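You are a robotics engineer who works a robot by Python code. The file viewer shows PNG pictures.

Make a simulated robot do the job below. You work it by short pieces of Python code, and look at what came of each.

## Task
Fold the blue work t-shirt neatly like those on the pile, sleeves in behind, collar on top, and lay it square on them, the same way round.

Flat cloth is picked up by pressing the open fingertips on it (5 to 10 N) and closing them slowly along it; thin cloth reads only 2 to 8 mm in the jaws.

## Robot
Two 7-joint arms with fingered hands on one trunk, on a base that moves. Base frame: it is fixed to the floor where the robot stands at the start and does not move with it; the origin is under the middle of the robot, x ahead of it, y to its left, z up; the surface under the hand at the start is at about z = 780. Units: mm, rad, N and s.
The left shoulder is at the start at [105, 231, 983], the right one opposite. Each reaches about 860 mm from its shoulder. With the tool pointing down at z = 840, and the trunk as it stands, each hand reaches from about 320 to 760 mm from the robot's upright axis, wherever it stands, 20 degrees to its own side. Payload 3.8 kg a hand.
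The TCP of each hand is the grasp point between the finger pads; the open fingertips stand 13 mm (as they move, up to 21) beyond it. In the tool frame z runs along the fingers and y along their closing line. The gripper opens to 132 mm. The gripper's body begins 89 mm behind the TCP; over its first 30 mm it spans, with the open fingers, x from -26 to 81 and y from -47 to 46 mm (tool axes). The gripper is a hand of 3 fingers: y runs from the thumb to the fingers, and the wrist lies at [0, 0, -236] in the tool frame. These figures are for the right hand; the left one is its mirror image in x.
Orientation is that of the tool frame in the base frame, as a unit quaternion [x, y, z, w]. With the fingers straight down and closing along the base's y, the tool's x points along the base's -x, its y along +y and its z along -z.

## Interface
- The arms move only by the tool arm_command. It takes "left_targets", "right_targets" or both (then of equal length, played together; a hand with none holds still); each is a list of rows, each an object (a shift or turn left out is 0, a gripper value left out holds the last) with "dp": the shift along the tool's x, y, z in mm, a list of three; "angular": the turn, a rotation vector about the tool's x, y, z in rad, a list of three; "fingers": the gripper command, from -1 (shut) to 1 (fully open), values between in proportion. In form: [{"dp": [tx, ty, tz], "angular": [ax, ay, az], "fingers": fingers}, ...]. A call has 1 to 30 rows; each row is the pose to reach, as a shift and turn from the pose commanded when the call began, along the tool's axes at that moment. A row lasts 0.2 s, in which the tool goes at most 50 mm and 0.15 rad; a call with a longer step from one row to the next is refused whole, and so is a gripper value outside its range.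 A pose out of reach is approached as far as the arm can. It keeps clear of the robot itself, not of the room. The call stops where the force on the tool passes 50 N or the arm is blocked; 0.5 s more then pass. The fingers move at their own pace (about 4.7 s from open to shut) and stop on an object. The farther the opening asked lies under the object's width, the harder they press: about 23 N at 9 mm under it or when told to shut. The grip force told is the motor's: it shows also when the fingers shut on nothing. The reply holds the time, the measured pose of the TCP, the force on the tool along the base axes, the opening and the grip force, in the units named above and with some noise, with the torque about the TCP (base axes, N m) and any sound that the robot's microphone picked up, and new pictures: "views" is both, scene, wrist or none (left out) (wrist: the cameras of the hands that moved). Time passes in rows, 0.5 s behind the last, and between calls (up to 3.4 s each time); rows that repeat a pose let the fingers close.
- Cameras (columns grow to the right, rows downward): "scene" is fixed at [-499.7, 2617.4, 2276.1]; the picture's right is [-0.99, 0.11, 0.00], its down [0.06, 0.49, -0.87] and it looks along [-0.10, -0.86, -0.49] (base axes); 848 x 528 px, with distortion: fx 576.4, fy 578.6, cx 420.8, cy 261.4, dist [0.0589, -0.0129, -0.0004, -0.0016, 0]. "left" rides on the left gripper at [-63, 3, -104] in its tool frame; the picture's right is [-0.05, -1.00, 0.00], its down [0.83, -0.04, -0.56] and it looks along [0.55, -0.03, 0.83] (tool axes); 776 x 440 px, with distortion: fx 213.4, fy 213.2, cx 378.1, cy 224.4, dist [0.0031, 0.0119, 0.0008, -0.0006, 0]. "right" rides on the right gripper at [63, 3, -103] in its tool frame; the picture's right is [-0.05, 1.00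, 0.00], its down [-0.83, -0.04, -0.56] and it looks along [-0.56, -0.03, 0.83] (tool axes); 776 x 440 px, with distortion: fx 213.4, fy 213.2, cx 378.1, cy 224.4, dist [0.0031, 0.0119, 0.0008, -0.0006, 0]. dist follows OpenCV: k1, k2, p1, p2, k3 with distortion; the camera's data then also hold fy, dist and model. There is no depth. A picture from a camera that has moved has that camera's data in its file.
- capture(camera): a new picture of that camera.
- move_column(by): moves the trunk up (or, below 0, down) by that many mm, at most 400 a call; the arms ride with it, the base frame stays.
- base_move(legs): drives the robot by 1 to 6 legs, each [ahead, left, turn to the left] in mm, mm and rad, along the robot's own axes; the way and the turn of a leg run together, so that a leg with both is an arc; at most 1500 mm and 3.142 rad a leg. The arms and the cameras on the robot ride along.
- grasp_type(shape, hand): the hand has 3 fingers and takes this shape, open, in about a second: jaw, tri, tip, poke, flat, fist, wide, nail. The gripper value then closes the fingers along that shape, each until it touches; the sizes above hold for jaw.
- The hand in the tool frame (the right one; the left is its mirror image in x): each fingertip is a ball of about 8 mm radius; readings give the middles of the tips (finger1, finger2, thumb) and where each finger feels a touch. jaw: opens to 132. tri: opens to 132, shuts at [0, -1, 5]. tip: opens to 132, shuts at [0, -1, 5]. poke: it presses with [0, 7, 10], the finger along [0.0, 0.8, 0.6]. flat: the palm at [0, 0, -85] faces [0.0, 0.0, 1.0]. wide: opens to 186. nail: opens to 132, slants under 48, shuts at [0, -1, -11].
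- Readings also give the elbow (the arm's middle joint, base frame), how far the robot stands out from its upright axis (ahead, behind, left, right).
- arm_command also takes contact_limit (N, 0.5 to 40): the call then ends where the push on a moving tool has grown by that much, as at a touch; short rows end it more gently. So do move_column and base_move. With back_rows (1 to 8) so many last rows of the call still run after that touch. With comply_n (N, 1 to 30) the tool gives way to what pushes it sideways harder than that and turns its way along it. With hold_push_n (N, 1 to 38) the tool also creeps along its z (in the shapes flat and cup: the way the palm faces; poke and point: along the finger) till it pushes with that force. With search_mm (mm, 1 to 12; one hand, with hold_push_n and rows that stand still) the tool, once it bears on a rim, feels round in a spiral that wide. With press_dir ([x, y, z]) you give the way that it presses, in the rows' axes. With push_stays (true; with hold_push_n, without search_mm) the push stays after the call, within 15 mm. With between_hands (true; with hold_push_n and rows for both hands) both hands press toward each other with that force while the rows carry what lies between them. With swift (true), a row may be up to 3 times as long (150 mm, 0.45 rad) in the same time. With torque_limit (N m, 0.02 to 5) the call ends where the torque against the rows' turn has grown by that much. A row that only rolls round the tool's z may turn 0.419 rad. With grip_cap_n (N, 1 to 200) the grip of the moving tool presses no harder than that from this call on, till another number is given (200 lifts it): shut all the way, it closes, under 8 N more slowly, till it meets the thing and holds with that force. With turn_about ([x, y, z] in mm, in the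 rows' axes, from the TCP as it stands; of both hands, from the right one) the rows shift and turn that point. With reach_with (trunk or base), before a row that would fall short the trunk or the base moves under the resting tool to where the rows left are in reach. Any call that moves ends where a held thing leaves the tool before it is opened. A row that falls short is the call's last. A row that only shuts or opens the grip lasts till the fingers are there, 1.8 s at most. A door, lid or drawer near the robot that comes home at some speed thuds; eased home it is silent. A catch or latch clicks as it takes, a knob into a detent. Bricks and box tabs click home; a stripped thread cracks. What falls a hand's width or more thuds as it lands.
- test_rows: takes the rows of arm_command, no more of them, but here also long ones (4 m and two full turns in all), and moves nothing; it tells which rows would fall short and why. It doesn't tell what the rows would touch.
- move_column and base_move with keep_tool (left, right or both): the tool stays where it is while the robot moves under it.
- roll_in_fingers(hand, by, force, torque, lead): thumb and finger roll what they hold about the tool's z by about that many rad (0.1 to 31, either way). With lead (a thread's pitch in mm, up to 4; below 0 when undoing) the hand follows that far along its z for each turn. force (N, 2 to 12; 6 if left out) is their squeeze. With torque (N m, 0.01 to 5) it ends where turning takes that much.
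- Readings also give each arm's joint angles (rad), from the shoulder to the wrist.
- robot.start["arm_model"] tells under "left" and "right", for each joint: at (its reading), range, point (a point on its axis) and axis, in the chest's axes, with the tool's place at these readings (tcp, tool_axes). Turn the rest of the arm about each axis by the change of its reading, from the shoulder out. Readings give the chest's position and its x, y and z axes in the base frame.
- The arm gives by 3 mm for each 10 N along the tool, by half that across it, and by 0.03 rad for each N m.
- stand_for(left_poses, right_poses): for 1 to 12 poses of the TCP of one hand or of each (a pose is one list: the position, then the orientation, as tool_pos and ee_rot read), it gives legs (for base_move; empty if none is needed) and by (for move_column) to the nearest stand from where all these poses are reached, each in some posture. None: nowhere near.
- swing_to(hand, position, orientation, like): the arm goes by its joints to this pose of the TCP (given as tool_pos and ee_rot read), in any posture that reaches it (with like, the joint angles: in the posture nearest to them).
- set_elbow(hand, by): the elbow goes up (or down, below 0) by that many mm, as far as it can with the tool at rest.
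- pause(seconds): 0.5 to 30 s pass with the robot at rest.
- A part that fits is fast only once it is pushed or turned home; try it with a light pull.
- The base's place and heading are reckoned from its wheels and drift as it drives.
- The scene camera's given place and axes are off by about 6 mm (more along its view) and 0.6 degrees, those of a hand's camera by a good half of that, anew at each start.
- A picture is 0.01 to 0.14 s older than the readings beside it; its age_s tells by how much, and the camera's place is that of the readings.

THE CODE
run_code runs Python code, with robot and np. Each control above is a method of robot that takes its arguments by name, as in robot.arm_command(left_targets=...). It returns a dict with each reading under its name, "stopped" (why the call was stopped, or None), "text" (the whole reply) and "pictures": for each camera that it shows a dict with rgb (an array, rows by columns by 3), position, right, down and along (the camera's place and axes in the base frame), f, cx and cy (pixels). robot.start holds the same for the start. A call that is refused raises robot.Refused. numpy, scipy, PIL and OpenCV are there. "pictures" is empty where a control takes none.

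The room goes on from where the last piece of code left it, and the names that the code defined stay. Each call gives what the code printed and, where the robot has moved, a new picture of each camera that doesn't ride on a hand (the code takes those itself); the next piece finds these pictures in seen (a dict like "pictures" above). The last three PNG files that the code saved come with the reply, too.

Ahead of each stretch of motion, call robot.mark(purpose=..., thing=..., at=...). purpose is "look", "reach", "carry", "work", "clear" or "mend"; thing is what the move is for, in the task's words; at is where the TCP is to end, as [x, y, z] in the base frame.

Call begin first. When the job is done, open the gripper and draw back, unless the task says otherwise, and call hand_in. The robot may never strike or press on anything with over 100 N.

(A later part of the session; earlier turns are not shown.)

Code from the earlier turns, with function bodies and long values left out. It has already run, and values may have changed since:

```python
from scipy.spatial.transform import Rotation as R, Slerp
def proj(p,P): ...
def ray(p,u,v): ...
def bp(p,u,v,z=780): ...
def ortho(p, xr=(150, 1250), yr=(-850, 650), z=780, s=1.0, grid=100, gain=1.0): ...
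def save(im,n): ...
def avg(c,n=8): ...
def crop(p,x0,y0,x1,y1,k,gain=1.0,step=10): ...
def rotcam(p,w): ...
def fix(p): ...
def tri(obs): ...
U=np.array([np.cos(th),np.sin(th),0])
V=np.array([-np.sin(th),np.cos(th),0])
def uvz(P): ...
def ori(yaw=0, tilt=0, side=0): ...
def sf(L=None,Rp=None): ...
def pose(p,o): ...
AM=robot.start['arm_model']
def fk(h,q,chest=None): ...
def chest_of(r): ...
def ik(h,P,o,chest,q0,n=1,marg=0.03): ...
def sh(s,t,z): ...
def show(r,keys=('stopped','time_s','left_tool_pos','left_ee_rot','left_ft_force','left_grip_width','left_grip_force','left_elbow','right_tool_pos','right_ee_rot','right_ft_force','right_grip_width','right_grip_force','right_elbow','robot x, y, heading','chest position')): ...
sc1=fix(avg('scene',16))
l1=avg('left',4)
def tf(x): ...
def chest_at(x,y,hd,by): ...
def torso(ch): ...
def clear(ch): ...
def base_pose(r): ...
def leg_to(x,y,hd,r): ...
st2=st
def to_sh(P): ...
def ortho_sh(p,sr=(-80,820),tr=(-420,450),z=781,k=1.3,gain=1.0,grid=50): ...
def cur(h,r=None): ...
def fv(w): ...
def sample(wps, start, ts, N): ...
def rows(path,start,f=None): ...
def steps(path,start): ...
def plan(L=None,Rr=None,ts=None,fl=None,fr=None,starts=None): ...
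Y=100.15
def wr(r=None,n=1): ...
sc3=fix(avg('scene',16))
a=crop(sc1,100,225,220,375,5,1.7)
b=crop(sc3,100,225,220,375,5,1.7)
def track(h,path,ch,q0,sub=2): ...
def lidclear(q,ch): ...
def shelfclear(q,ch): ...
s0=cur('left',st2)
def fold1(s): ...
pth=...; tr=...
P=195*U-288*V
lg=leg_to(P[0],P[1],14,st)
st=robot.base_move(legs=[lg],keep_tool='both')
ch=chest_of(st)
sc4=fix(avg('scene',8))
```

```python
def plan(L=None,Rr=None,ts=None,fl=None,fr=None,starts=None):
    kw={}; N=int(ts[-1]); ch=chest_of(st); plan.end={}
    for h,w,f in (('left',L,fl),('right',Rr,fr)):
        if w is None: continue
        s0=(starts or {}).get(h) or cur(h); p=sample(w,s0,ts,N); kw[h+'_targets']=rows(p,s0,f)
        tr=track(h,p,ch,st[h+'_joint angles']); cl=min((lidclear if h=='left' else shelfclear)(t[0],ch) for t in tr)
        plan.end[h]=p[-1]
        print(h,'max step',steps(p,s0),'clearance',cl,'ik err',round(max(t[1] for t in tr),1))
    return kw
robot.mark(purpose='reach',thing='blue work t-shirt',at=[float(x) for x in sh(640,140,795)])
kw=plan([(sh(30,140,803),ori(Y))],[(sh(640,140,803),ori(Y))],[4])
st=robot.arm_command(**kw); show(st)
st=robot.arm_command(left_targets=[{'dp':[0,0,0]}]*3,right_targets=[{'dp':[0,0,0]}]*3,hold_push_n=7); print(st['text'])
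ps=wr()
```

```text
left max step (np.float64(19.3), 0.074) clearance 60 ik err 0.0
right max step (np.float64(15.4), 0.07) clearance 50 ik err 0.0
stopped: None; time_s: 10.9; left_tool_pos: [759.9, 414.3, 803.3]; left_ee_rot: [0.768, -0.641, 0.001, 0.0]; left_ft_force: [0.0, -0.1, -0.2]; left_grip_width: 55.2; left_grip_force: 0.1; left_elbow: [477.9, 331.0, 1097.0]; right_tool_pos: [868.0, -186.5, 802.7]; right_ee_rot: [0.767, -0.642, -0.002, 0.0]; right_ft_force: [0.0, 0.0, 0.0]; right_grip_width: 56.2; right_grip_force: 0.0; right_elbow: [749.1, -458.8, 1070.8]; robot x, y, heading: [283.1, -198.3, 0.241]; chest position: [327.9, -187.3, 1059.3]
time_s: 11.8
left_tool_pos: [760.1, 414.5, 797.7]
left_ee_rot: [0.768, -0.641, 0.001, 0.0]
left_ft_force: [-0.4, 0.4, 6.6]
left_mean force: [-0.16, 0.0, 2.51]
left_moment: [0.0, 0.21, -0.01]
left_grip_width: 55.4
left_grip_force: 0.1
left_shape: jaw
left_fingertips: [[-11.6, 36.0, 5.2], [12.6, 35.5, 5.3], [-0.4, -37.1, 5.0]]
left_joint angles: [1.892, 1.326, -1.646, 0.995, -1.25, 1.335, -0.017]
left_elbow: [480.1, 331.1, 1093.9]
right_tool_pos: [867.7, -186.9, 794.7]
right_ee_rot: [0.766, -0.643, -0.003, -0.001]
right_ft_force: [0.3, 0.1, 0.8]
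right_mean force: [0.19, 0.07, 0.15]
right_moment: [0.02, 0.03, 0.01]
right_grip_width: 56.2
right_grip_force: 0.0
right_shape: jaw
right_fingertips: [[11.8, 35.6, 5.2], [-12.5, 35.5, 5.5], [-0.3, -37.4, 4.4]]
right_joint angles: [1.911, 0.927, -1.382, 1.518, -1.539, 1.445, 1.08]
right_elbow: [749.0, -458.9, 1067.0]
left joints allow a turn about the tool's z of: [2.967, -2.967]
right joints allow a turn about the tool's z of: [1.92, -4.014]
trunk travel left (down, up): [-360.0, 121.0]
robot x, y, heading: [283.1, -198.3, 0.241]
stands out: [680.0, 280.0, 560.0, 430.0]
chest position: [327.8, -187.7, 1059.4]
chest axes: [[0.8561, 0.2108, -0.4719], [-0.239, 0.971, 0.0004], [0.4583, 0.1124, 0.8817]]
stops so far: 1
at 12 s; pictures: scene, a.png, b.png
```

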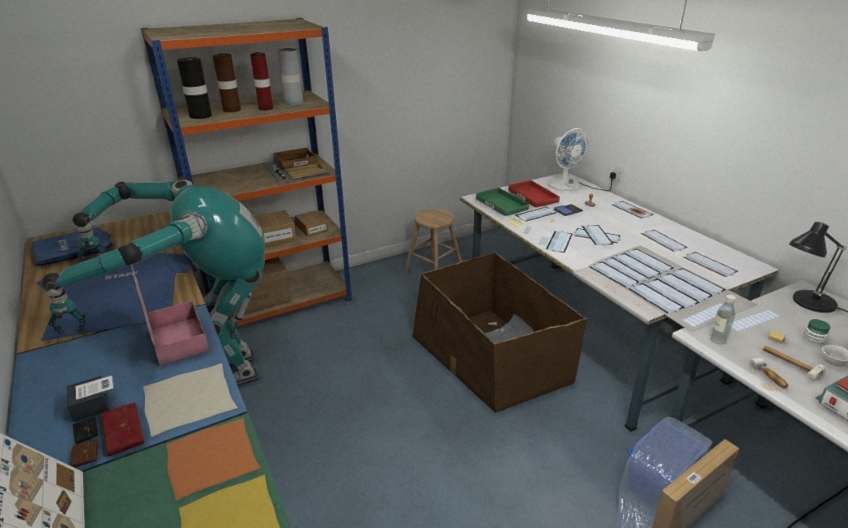

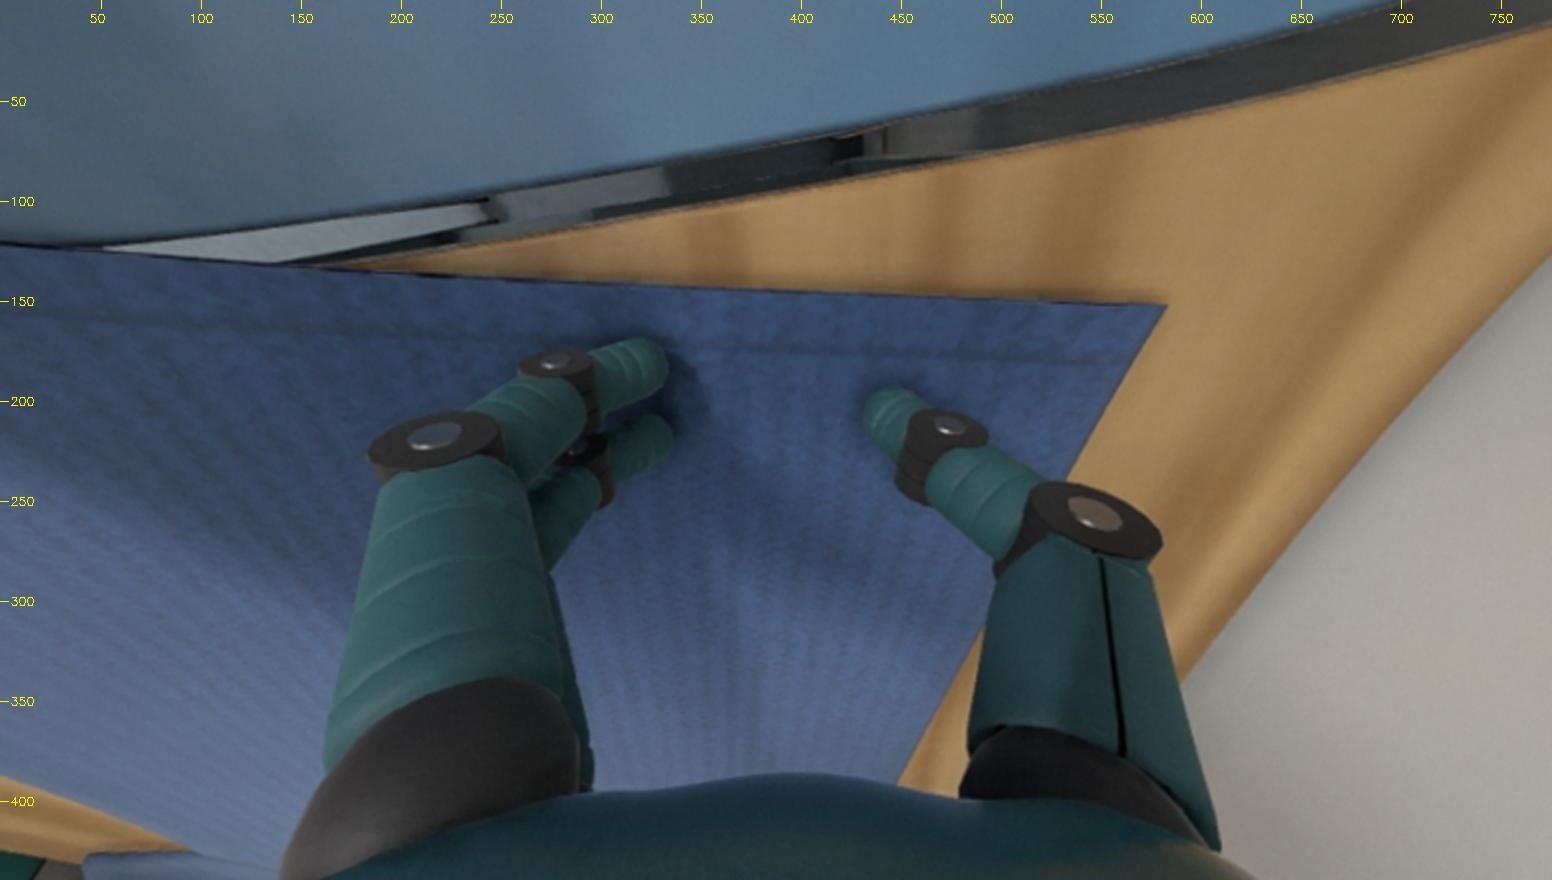

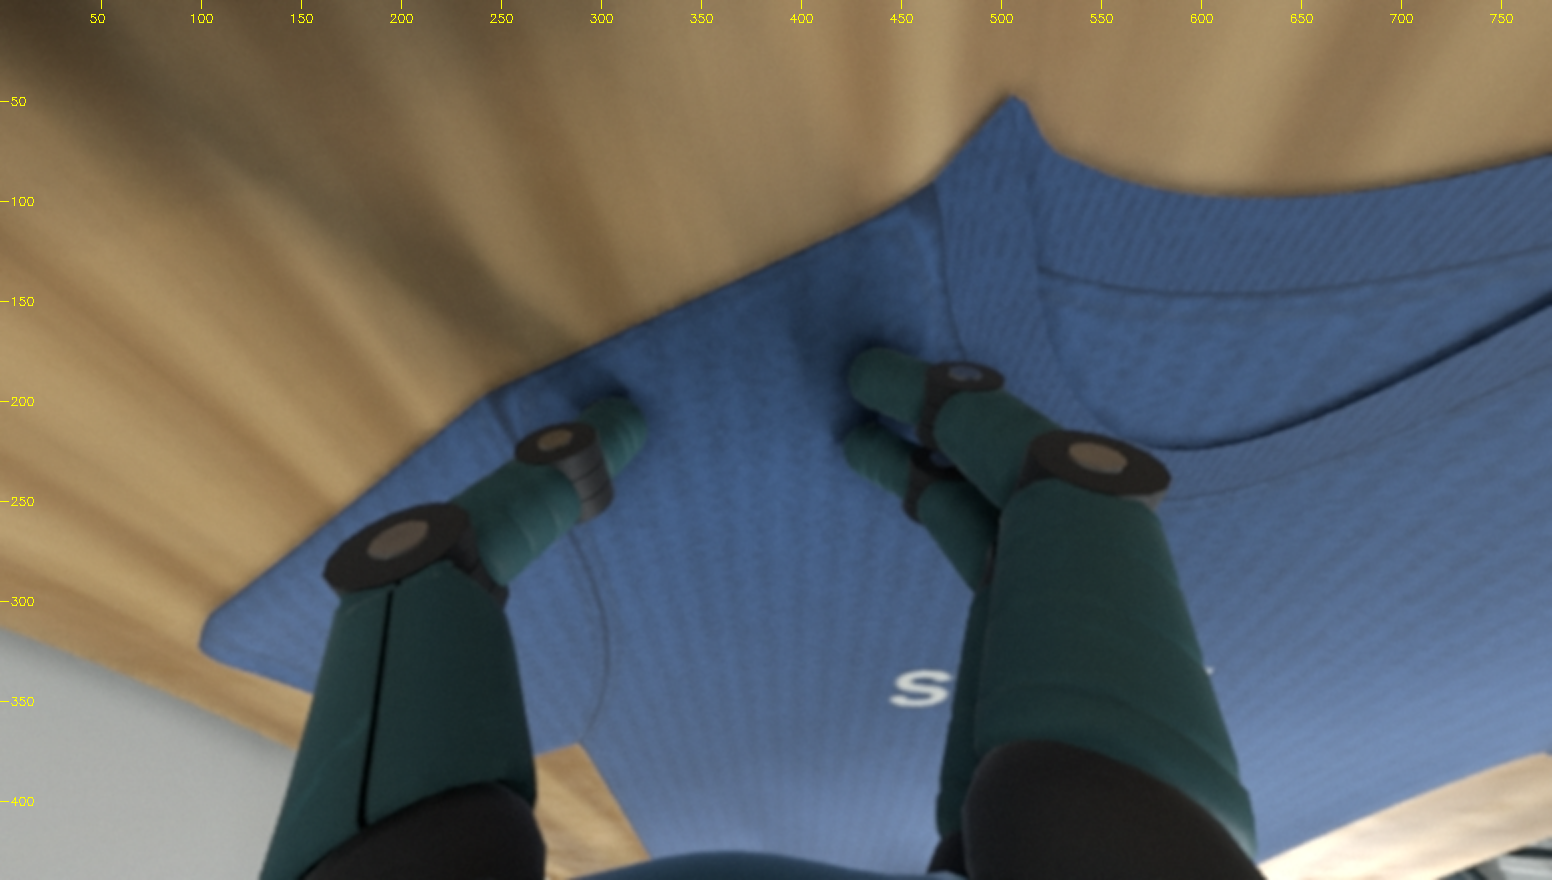

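```python
robot.mark(purpose='work',thing='blue work t-shirt',at=[float(x) for x in st['right_tool_pos']])
ws=[None]*3+list(np.linspace(52,0,12))+[0]
rw=[dict({'dp':[0,0,0],'angular':[-0.012,0,0]},**({} if w is None else {'fingers':fv(w)})) for w in ws]
st=robot.arm_command(left_targets=rw,right_targets=rw,hold_push_n=7); print(st['text'])
ps=wr()
```

```text
time_s: 16.7
left_tool_pos: [760.2, 413.5, 795.7]
left_ee_rot: [0.768, -0.641, -0.003, 0.003]
left_ft_force: [-0.6, 0.2, 8.0]
left_mean force: [-0.86, -0.03, 6.6]
left_moment: [0.04, 0.02, 0.01]
left_grip_width: 8.8
left_grip_force: 23.3
left_shape: jaw
left_fingertips: [[-12.6, 9.6, 3.3], [12.2, 9.2, 3.1], [0.1, -5.2, 0.9]]
left_joint angles: [1.888, 1.314, -1.646, 0.979, -1.251, 1.344, -0.021]
left_elbow: [483.1, 329.2, 1092.0]
right_tool_pos: [868.0, -186.1, 792.5]
right_ee_rot: [0.765, -0.643, -0.003, 0.004]
right_ft_force: [-0.4, -0.1, 7.7]
right_mean force: [-0.44, 0.04, 6.62]
right_moment: [-0.01, 0.02, 0.0]
right_grip_width: 9.8
right_grip_force: 22.6
right_shape: jaw
right_fingertips: [[12.2, 8.5, 3.5], [-11.5, 8.7, 4.3], [-0.2, -8.9, 1.8]]
right_joint angles: [1.909, 0.916, -1.382, 1.501, -1.538, 1.452, 1.073]
right_elbow: [749.1, -455.9, 1065.0]
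left joints allow a turn about the tool's z of: [2.967, -2.967]
right joints allow a turn about the tool's z of: [1.92, -4.014]
trunk travel left (down, up): [-360.0, 121.0]
robot x, y, heading: [283.1, -198.3, 0.241]
stands out: [670.0, 280.0, 560.0, 430.0]
chest position: [327.2, -187.6, 1059.3]
chest axes: [[0.8563, 0.2108, -0.4715], [-0.2389, 0.971, 0.0003], [0.4579, 0.1124, 0.8819]]
stops so far: 1
at 17 s; pictures: scene, a.png, b.png
```

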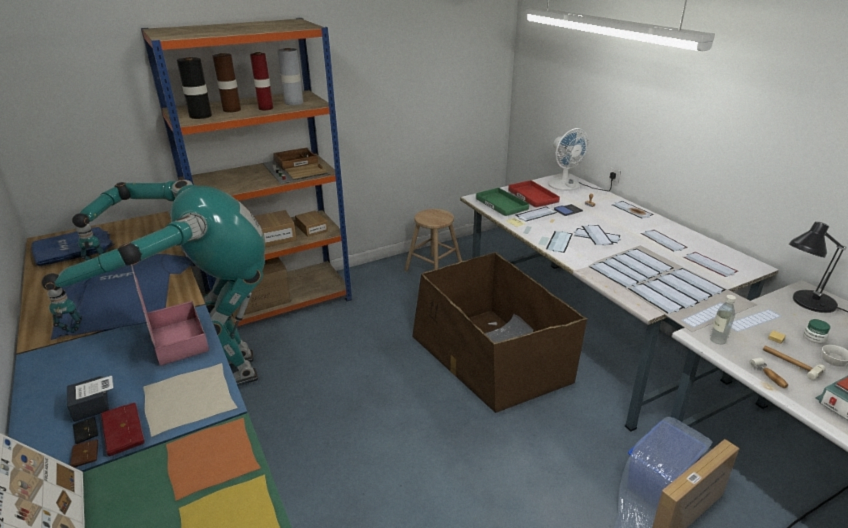

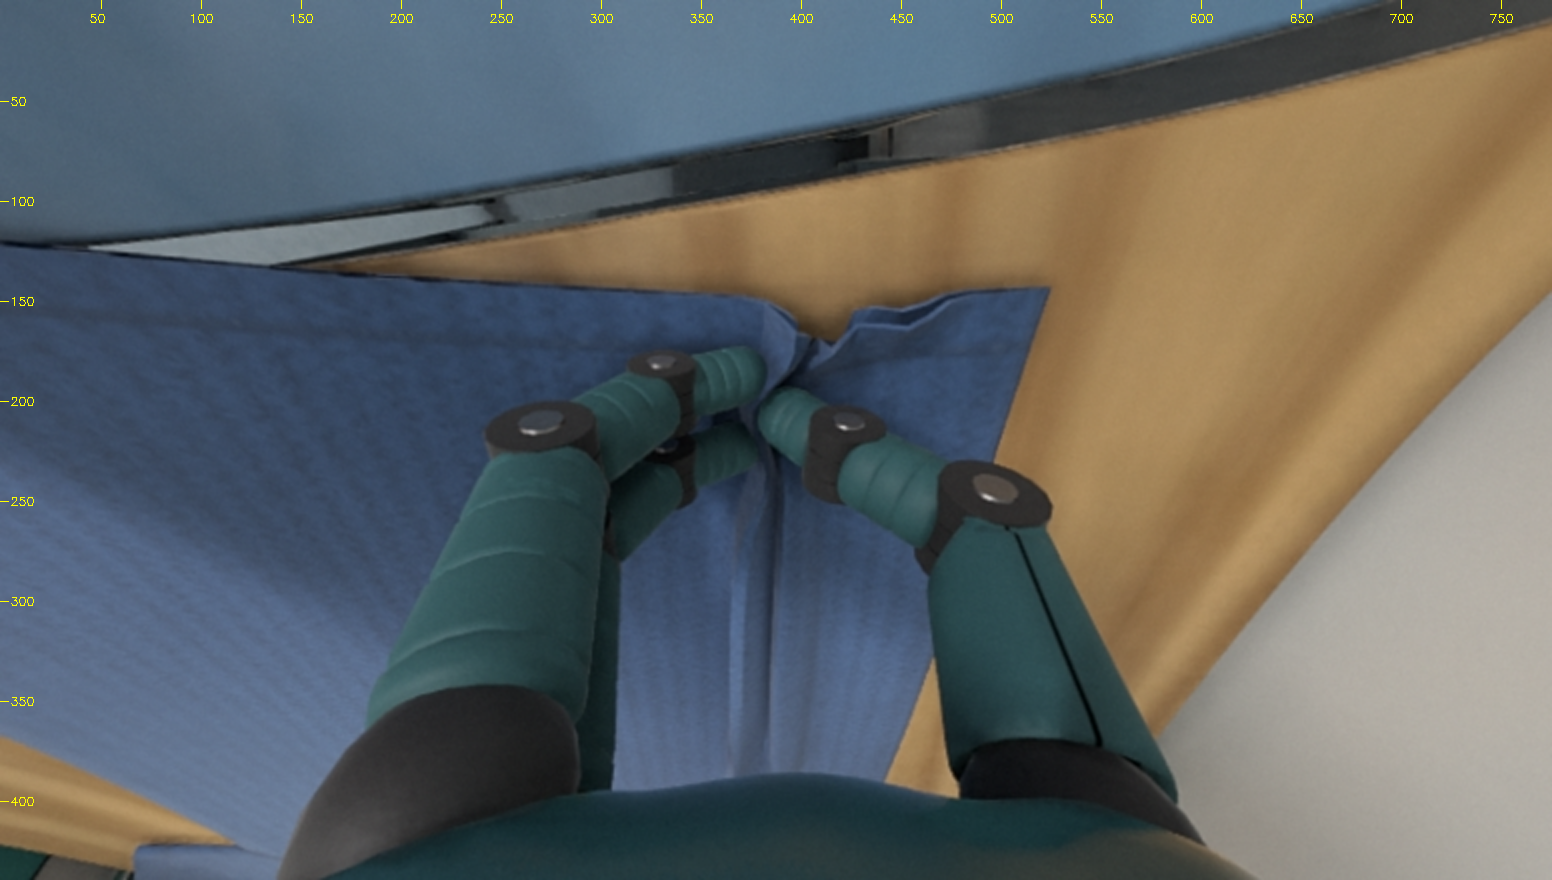

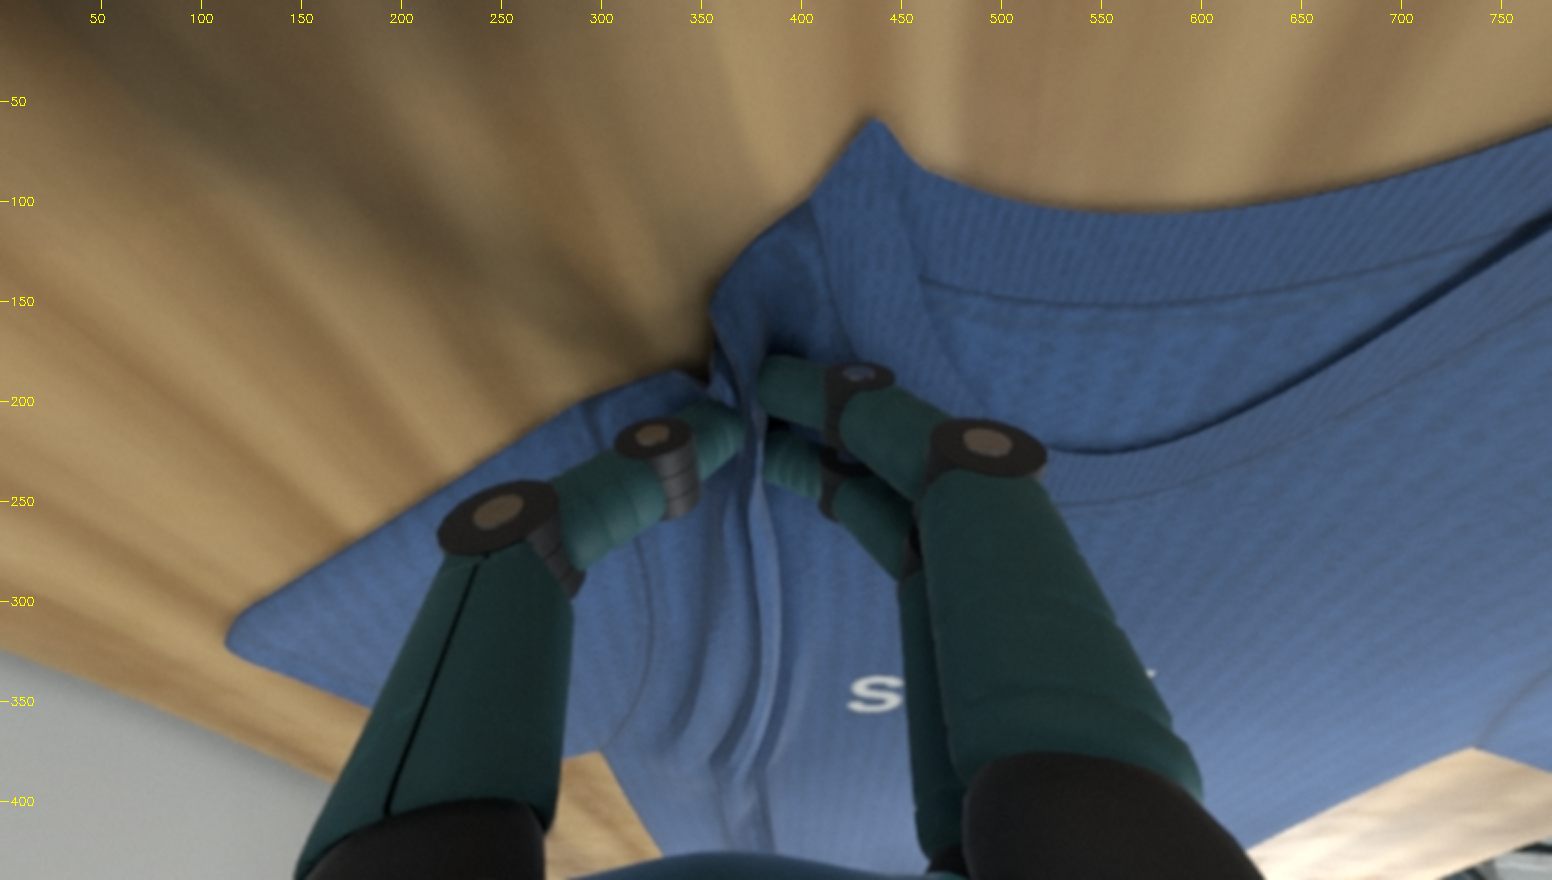

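```python
robot.mark(purpose='work',thing='blue work t-shirt',at=[float(x) for x in sh(655,-120,1085)])
kw=plan([(sh(30,132,820),ori(Y)),(sh(33,60,900),ori(Y,6,10))],[(sh(640,132,817),ori(Y)),(sh(645,60,897),ori(Y,6,10))],[2,6])
st=robot.arm_command(**kw); show(st)
ps=wr()
def scv(n=8,name='c.png',box=(0,180,260,380),k=5):
    p=fix(avg('scene',n)); save(crop(p,*box,k,1.7),name); return p
sc_=scv()
```

```text
left max step (np.float64(35.1), 0.038) clearance 30 ik err 0.1
right max step (np.float64(35.0), 0.038) clearance 40 ik err 0.1
stopped: None; time_s: 18.4; left_tool_pos: [682.3, 397.4, 896.7]; left_ee_rot: [0.766, -0.641, 0.033, -0.038]; left_ft_force: [-0.1, -0.9, -0.1]; left_grip_width: 6.5; left_grip_force: 23.3; left_elbow: [362.1, 361.8, 1145.1]; right_tool_pos: [789.8, -206.8, 893.3]; right_ee_rot: [0.767, -0.639, 0.032, -0.041]; right_ft_force: [-0.1, 0.9, -0.6]; right_grip_width: 8.8; right_grip_force: 23.3; right_elbow: [730.9, -509.0, 1120.9]; robot x, y, heading: [283.0, -198.3, 0.241]; chest position: [328.3, -187.2, 1059.0]
at 19 s; pictures: scene, a.png, b.png, c.png
```

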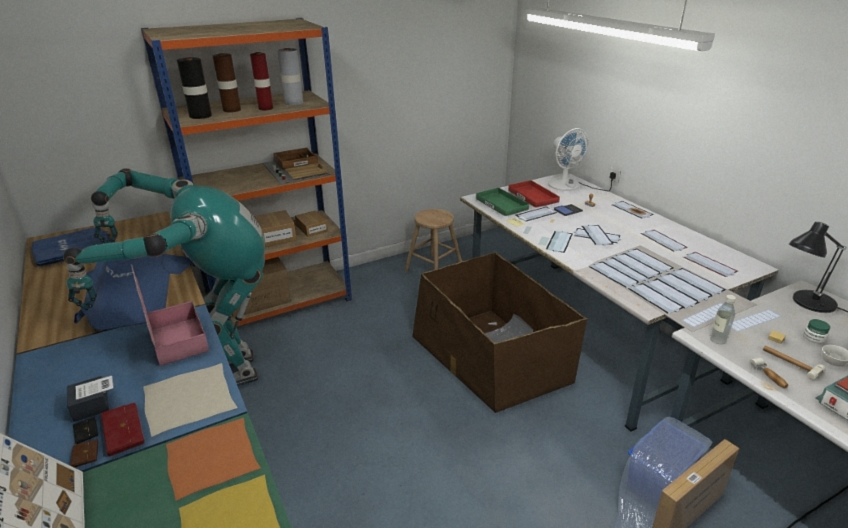

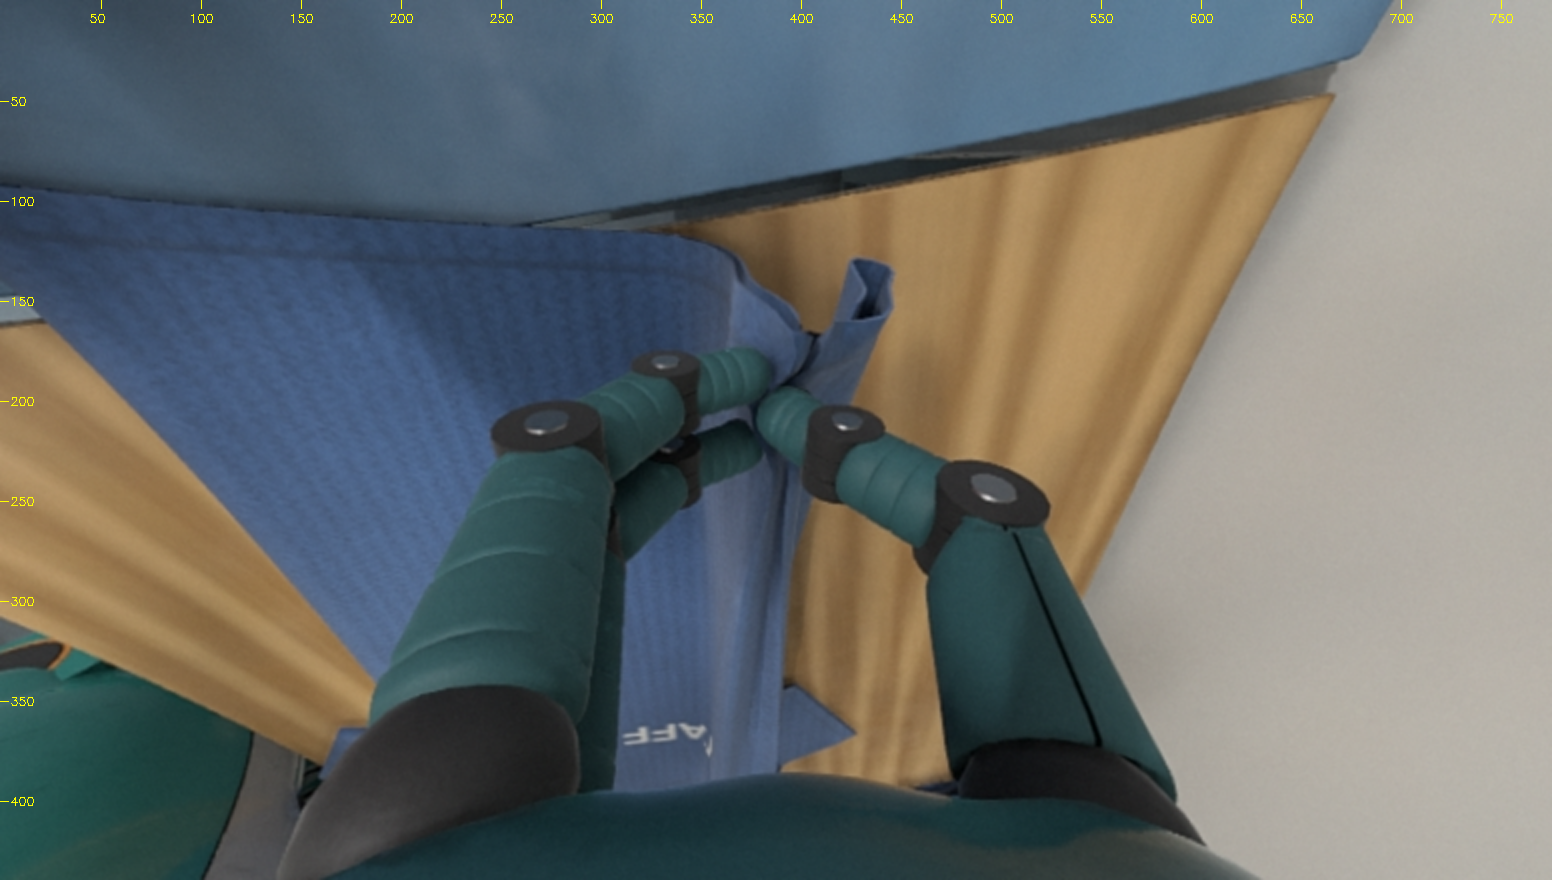

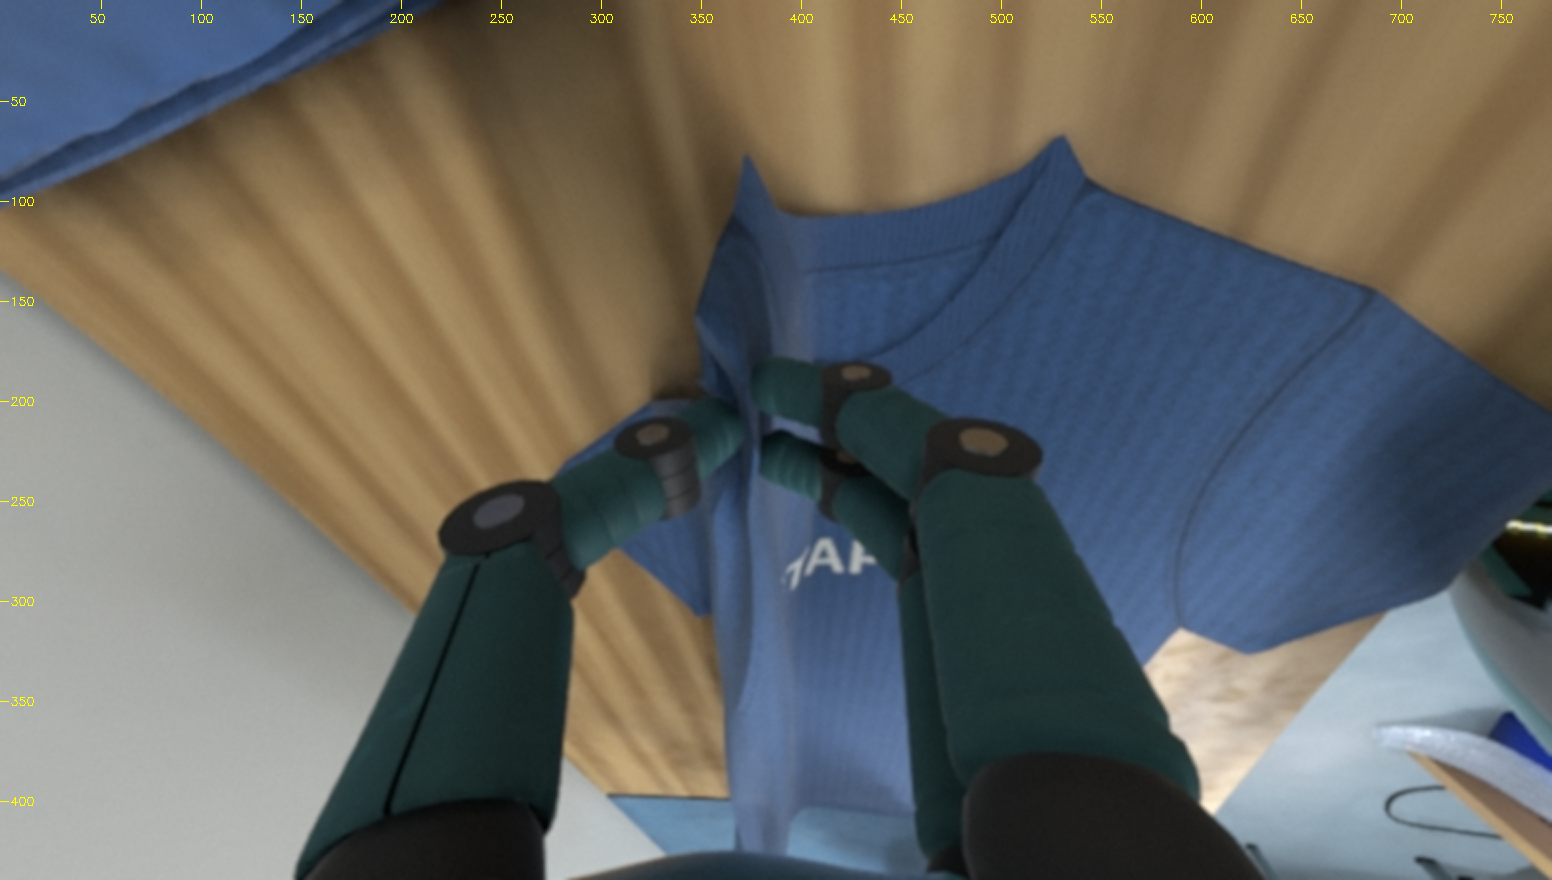

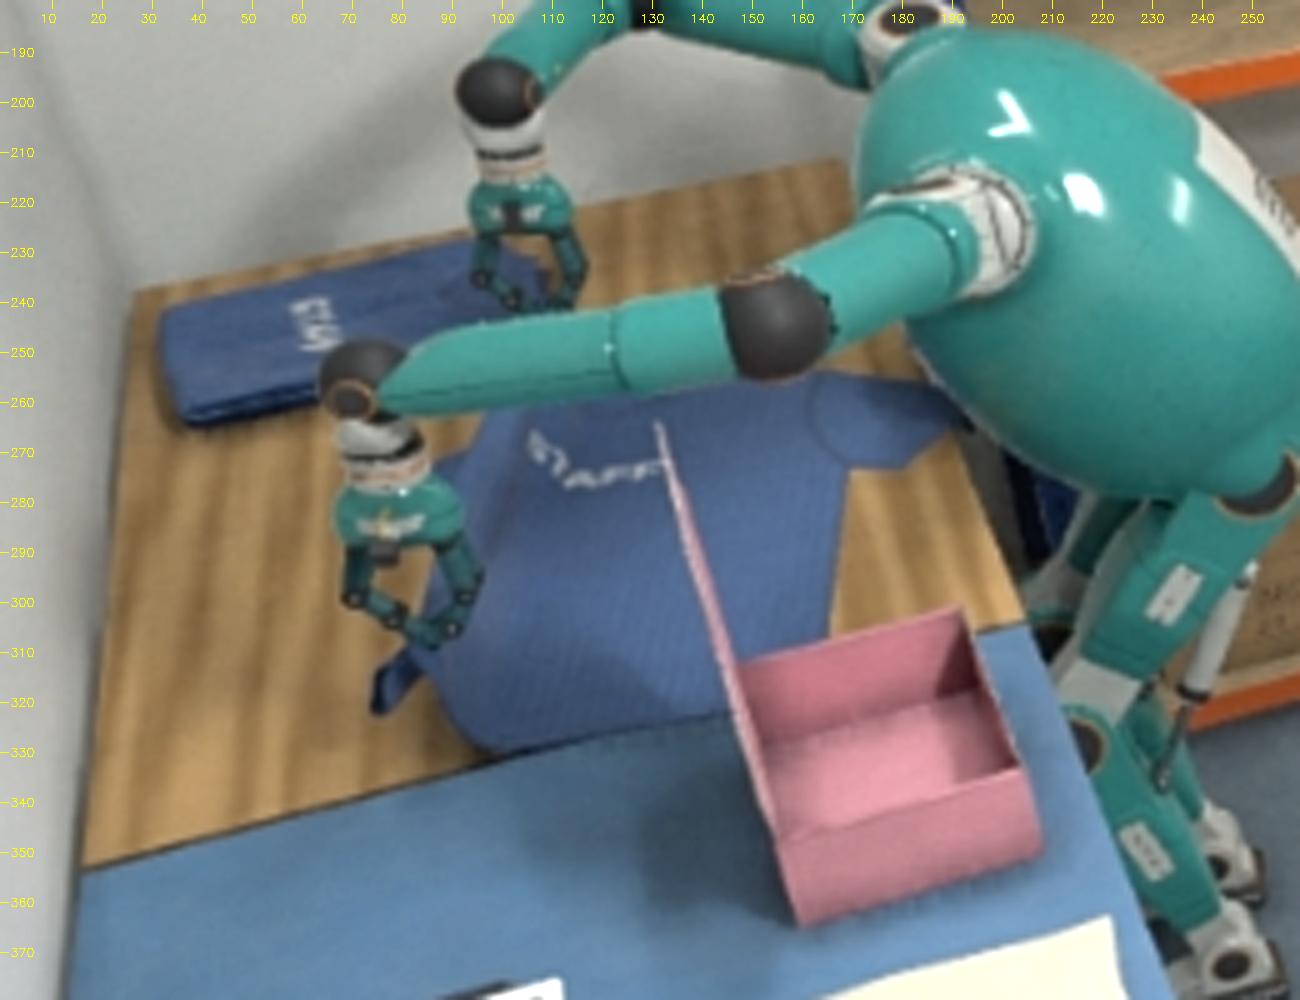

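```python
kw=plan([(sh(42,-30,990),ori(Y,13,10)),(sh(50,-110,1075),ori(Y,22,10))],[(sh(654,-30,987),ori(Y,13,10)),(sh(662,-110,1072),ori(Y,22,10))],[4,9])
st=robot.arm_command(**kw); show(st)
ps=wr(); sc_=scv(box=(0,150,260,380),k=4)
```

```text
left max step (np.float64(35.7), 0.032) clearance 32 ik err 0.0
right max step (np.float64(35.6), 0.032) clearance 31 ik err 0.0
stopped: None; time_s: 21.6; left_tool_pos: [518.0, 350.9, 1074.4]; left_ee_rot: [0.753, -0.629, 0.123, -0.146]; left_ft_force: [0.5, -1.7, -0.9]; left_grip_width: 6.4; left_grip_force: 23.4; left_elbow: [179.0, 335.9, 1132.0]; right_tool_pos: [626.9, -250.7, 1071.6]; right_ee_rot: [0.752, -0.631, 0.122, -0.145]; right_ft_force: [-0.1, 1.1, -0.8]; right_grip_width: 8.7; right_grip_force: 22.3; right_elbow: [670.9, -531.1, 1244.0]; robot x, y, heading: [283.1, -198.3, 0.241]; chest position: [328.3, -187.2, 1058.9]
at 23 s; pictures: scene, a.png, b.png, c.png
```

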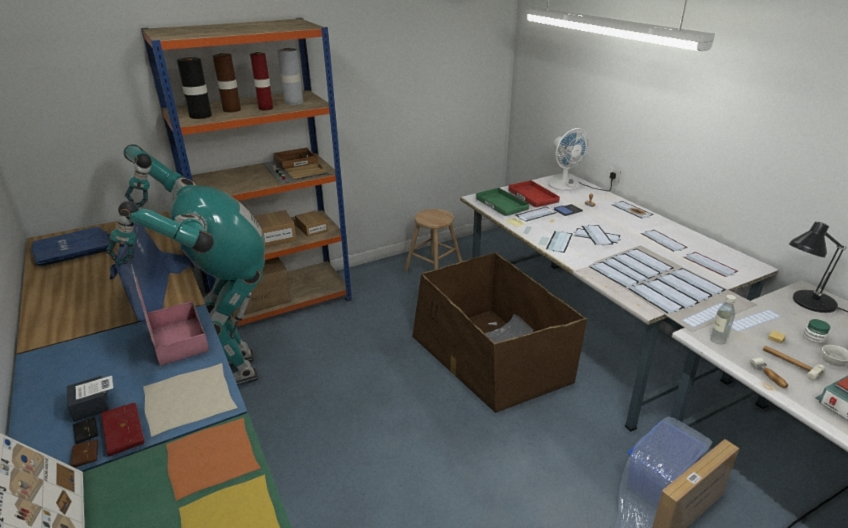

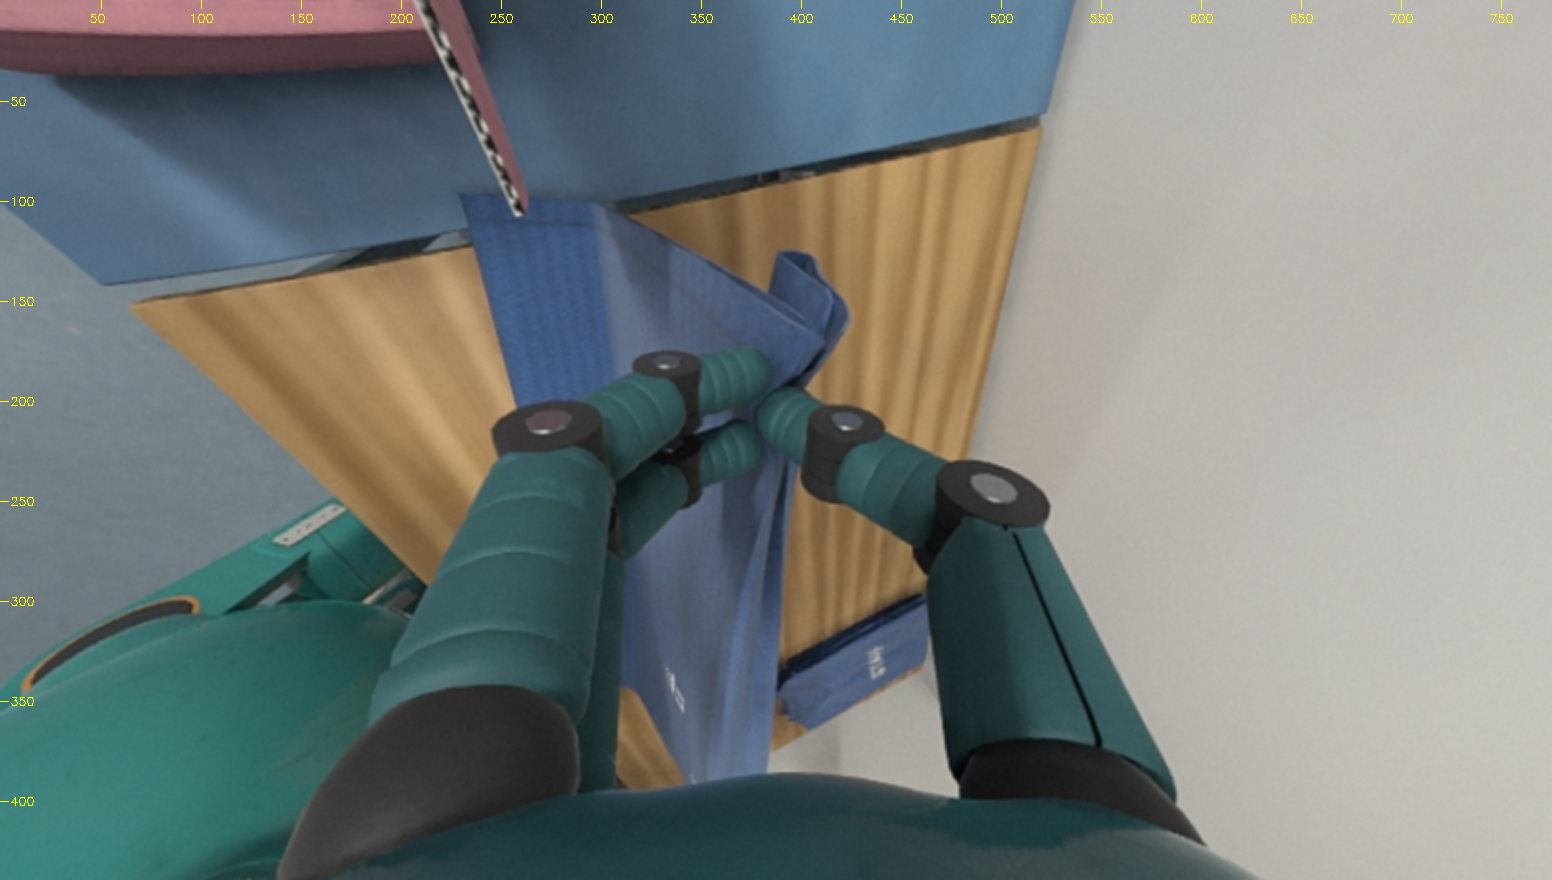

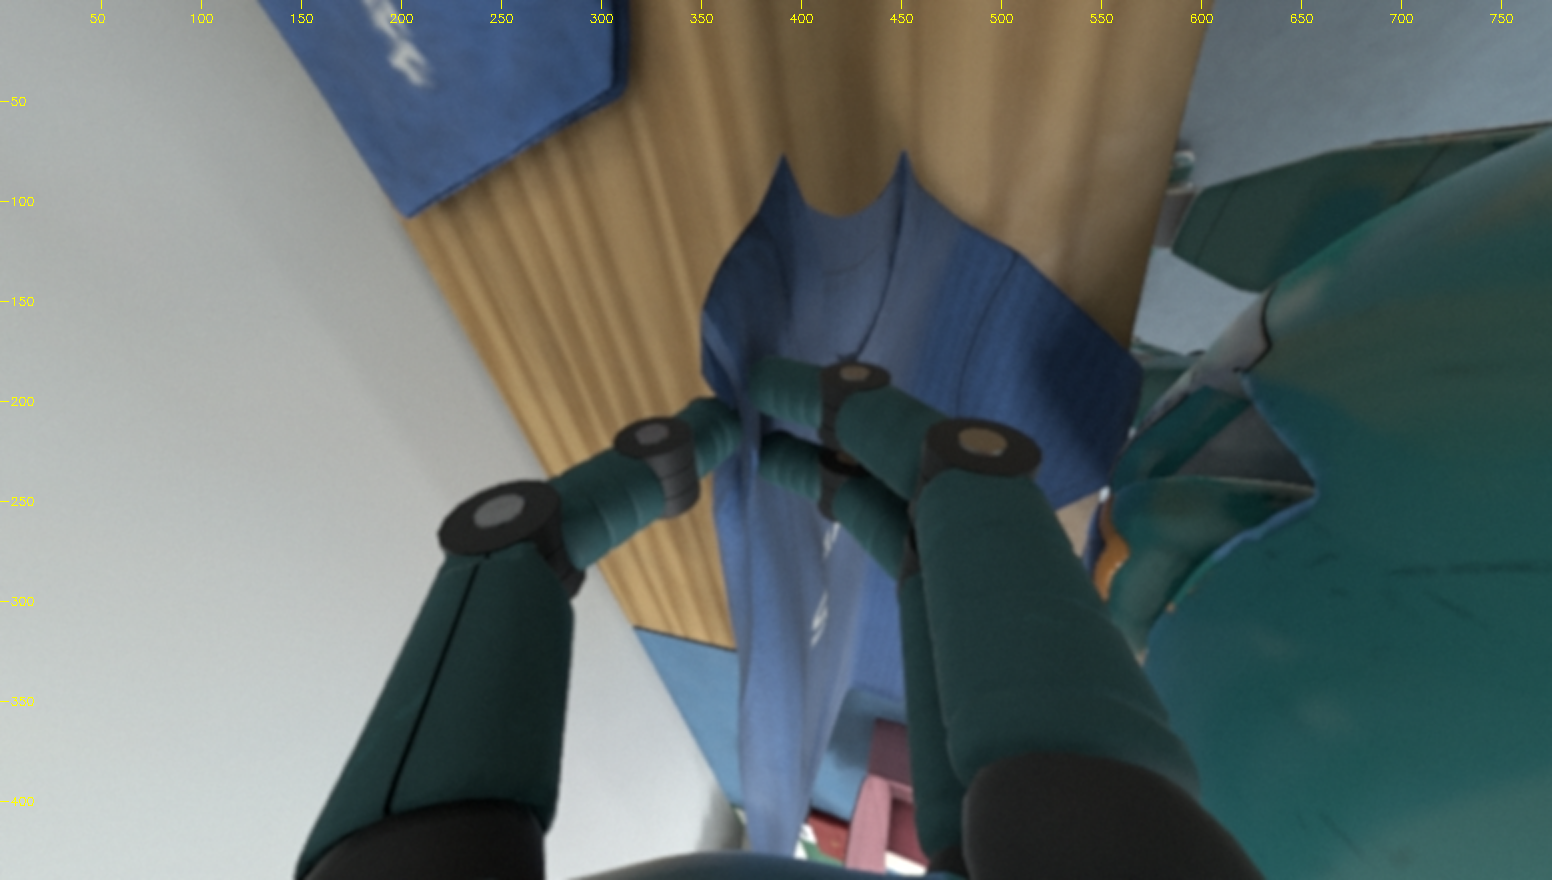

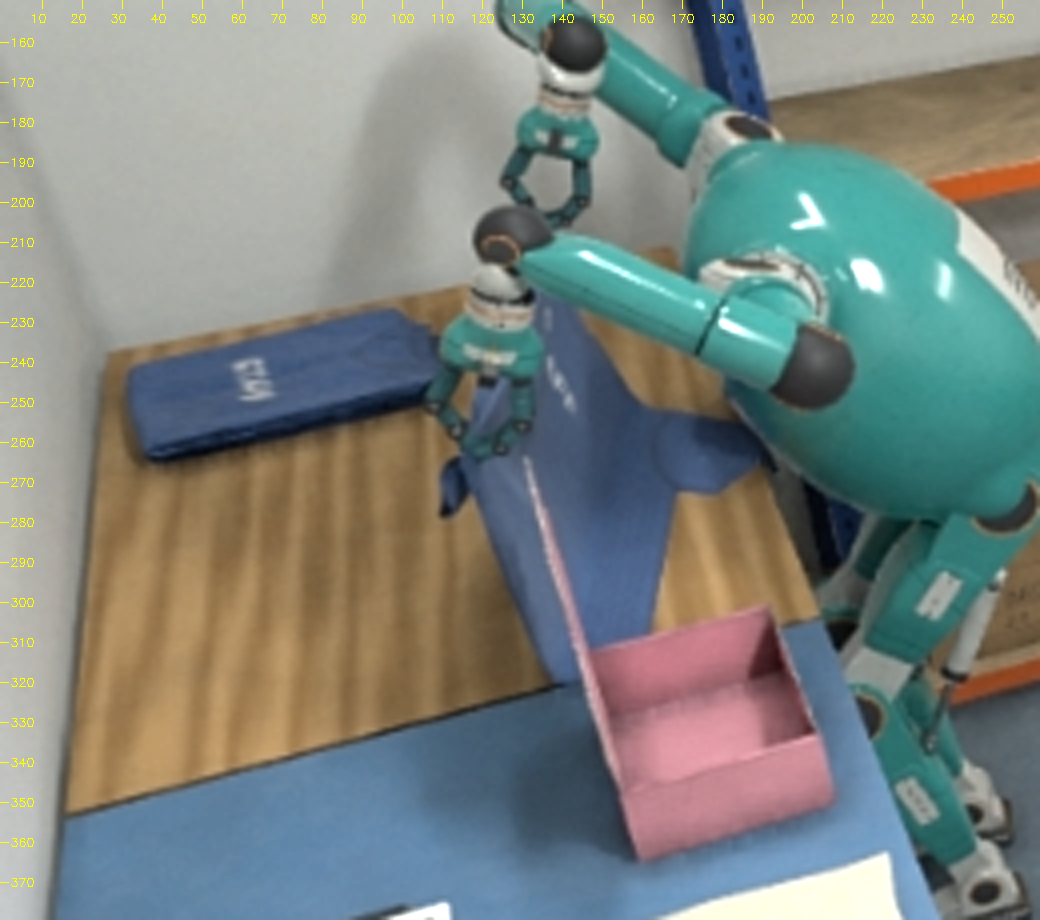

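```python
robot.mark(purpose='work',thing='blue work t-shirt',at=[float(x) for x in sh(667,200,805)])
W=[(-80,1030,12),(-35,965,3),(25,895,-8)]
kw=plan([(sh(52,t,z+3),ori(Y,k,10)) for t,z,k in W],[(sh(664,t,z),ori(Y,k,10)) for t,z,k in W],[3,7,12])
st=robot.arm_command(**kw); show(st)
ps=wr(); sc_=scv(box=(0,150,260,380),k=4)
```

```text
left max step (np.float64(20.3), 0.064) clearance 35 ik err 0.0
right max step (np.float64(20.3), 0.063) clearance 30 ik err 0.0
stopped: None; time_s: 25.9; left_tool_pos: [651.5, 371.9, 897.8]; left_ee_rot: [0.764, -0.642, -0.045, 0.053]; left_ft_force: [0.2, -0.2, -0.2]; left_grip_width: 6.2; left_grip_force: 23.1; left_elbow: [386.2, 357.9, 1143.0]; right_tool_pos: [759.0, -230.0, 895.8]; right_ee_rot: [0.766, -0.638, -0.043, 0.055]; right_ft_force: [0.0, 0.5, -0.2]; right_grip_width: 8.1; right_grip_force: 23.2; right_elbow: [729.2, -515.0, 1116.8]; robot x, y, heading: [283.2, -198.2, 0.241]; chest position: [328.2, -187.2, 1059.1]
at 27 s; pictures: scene, a.png, b.png, c.png
```

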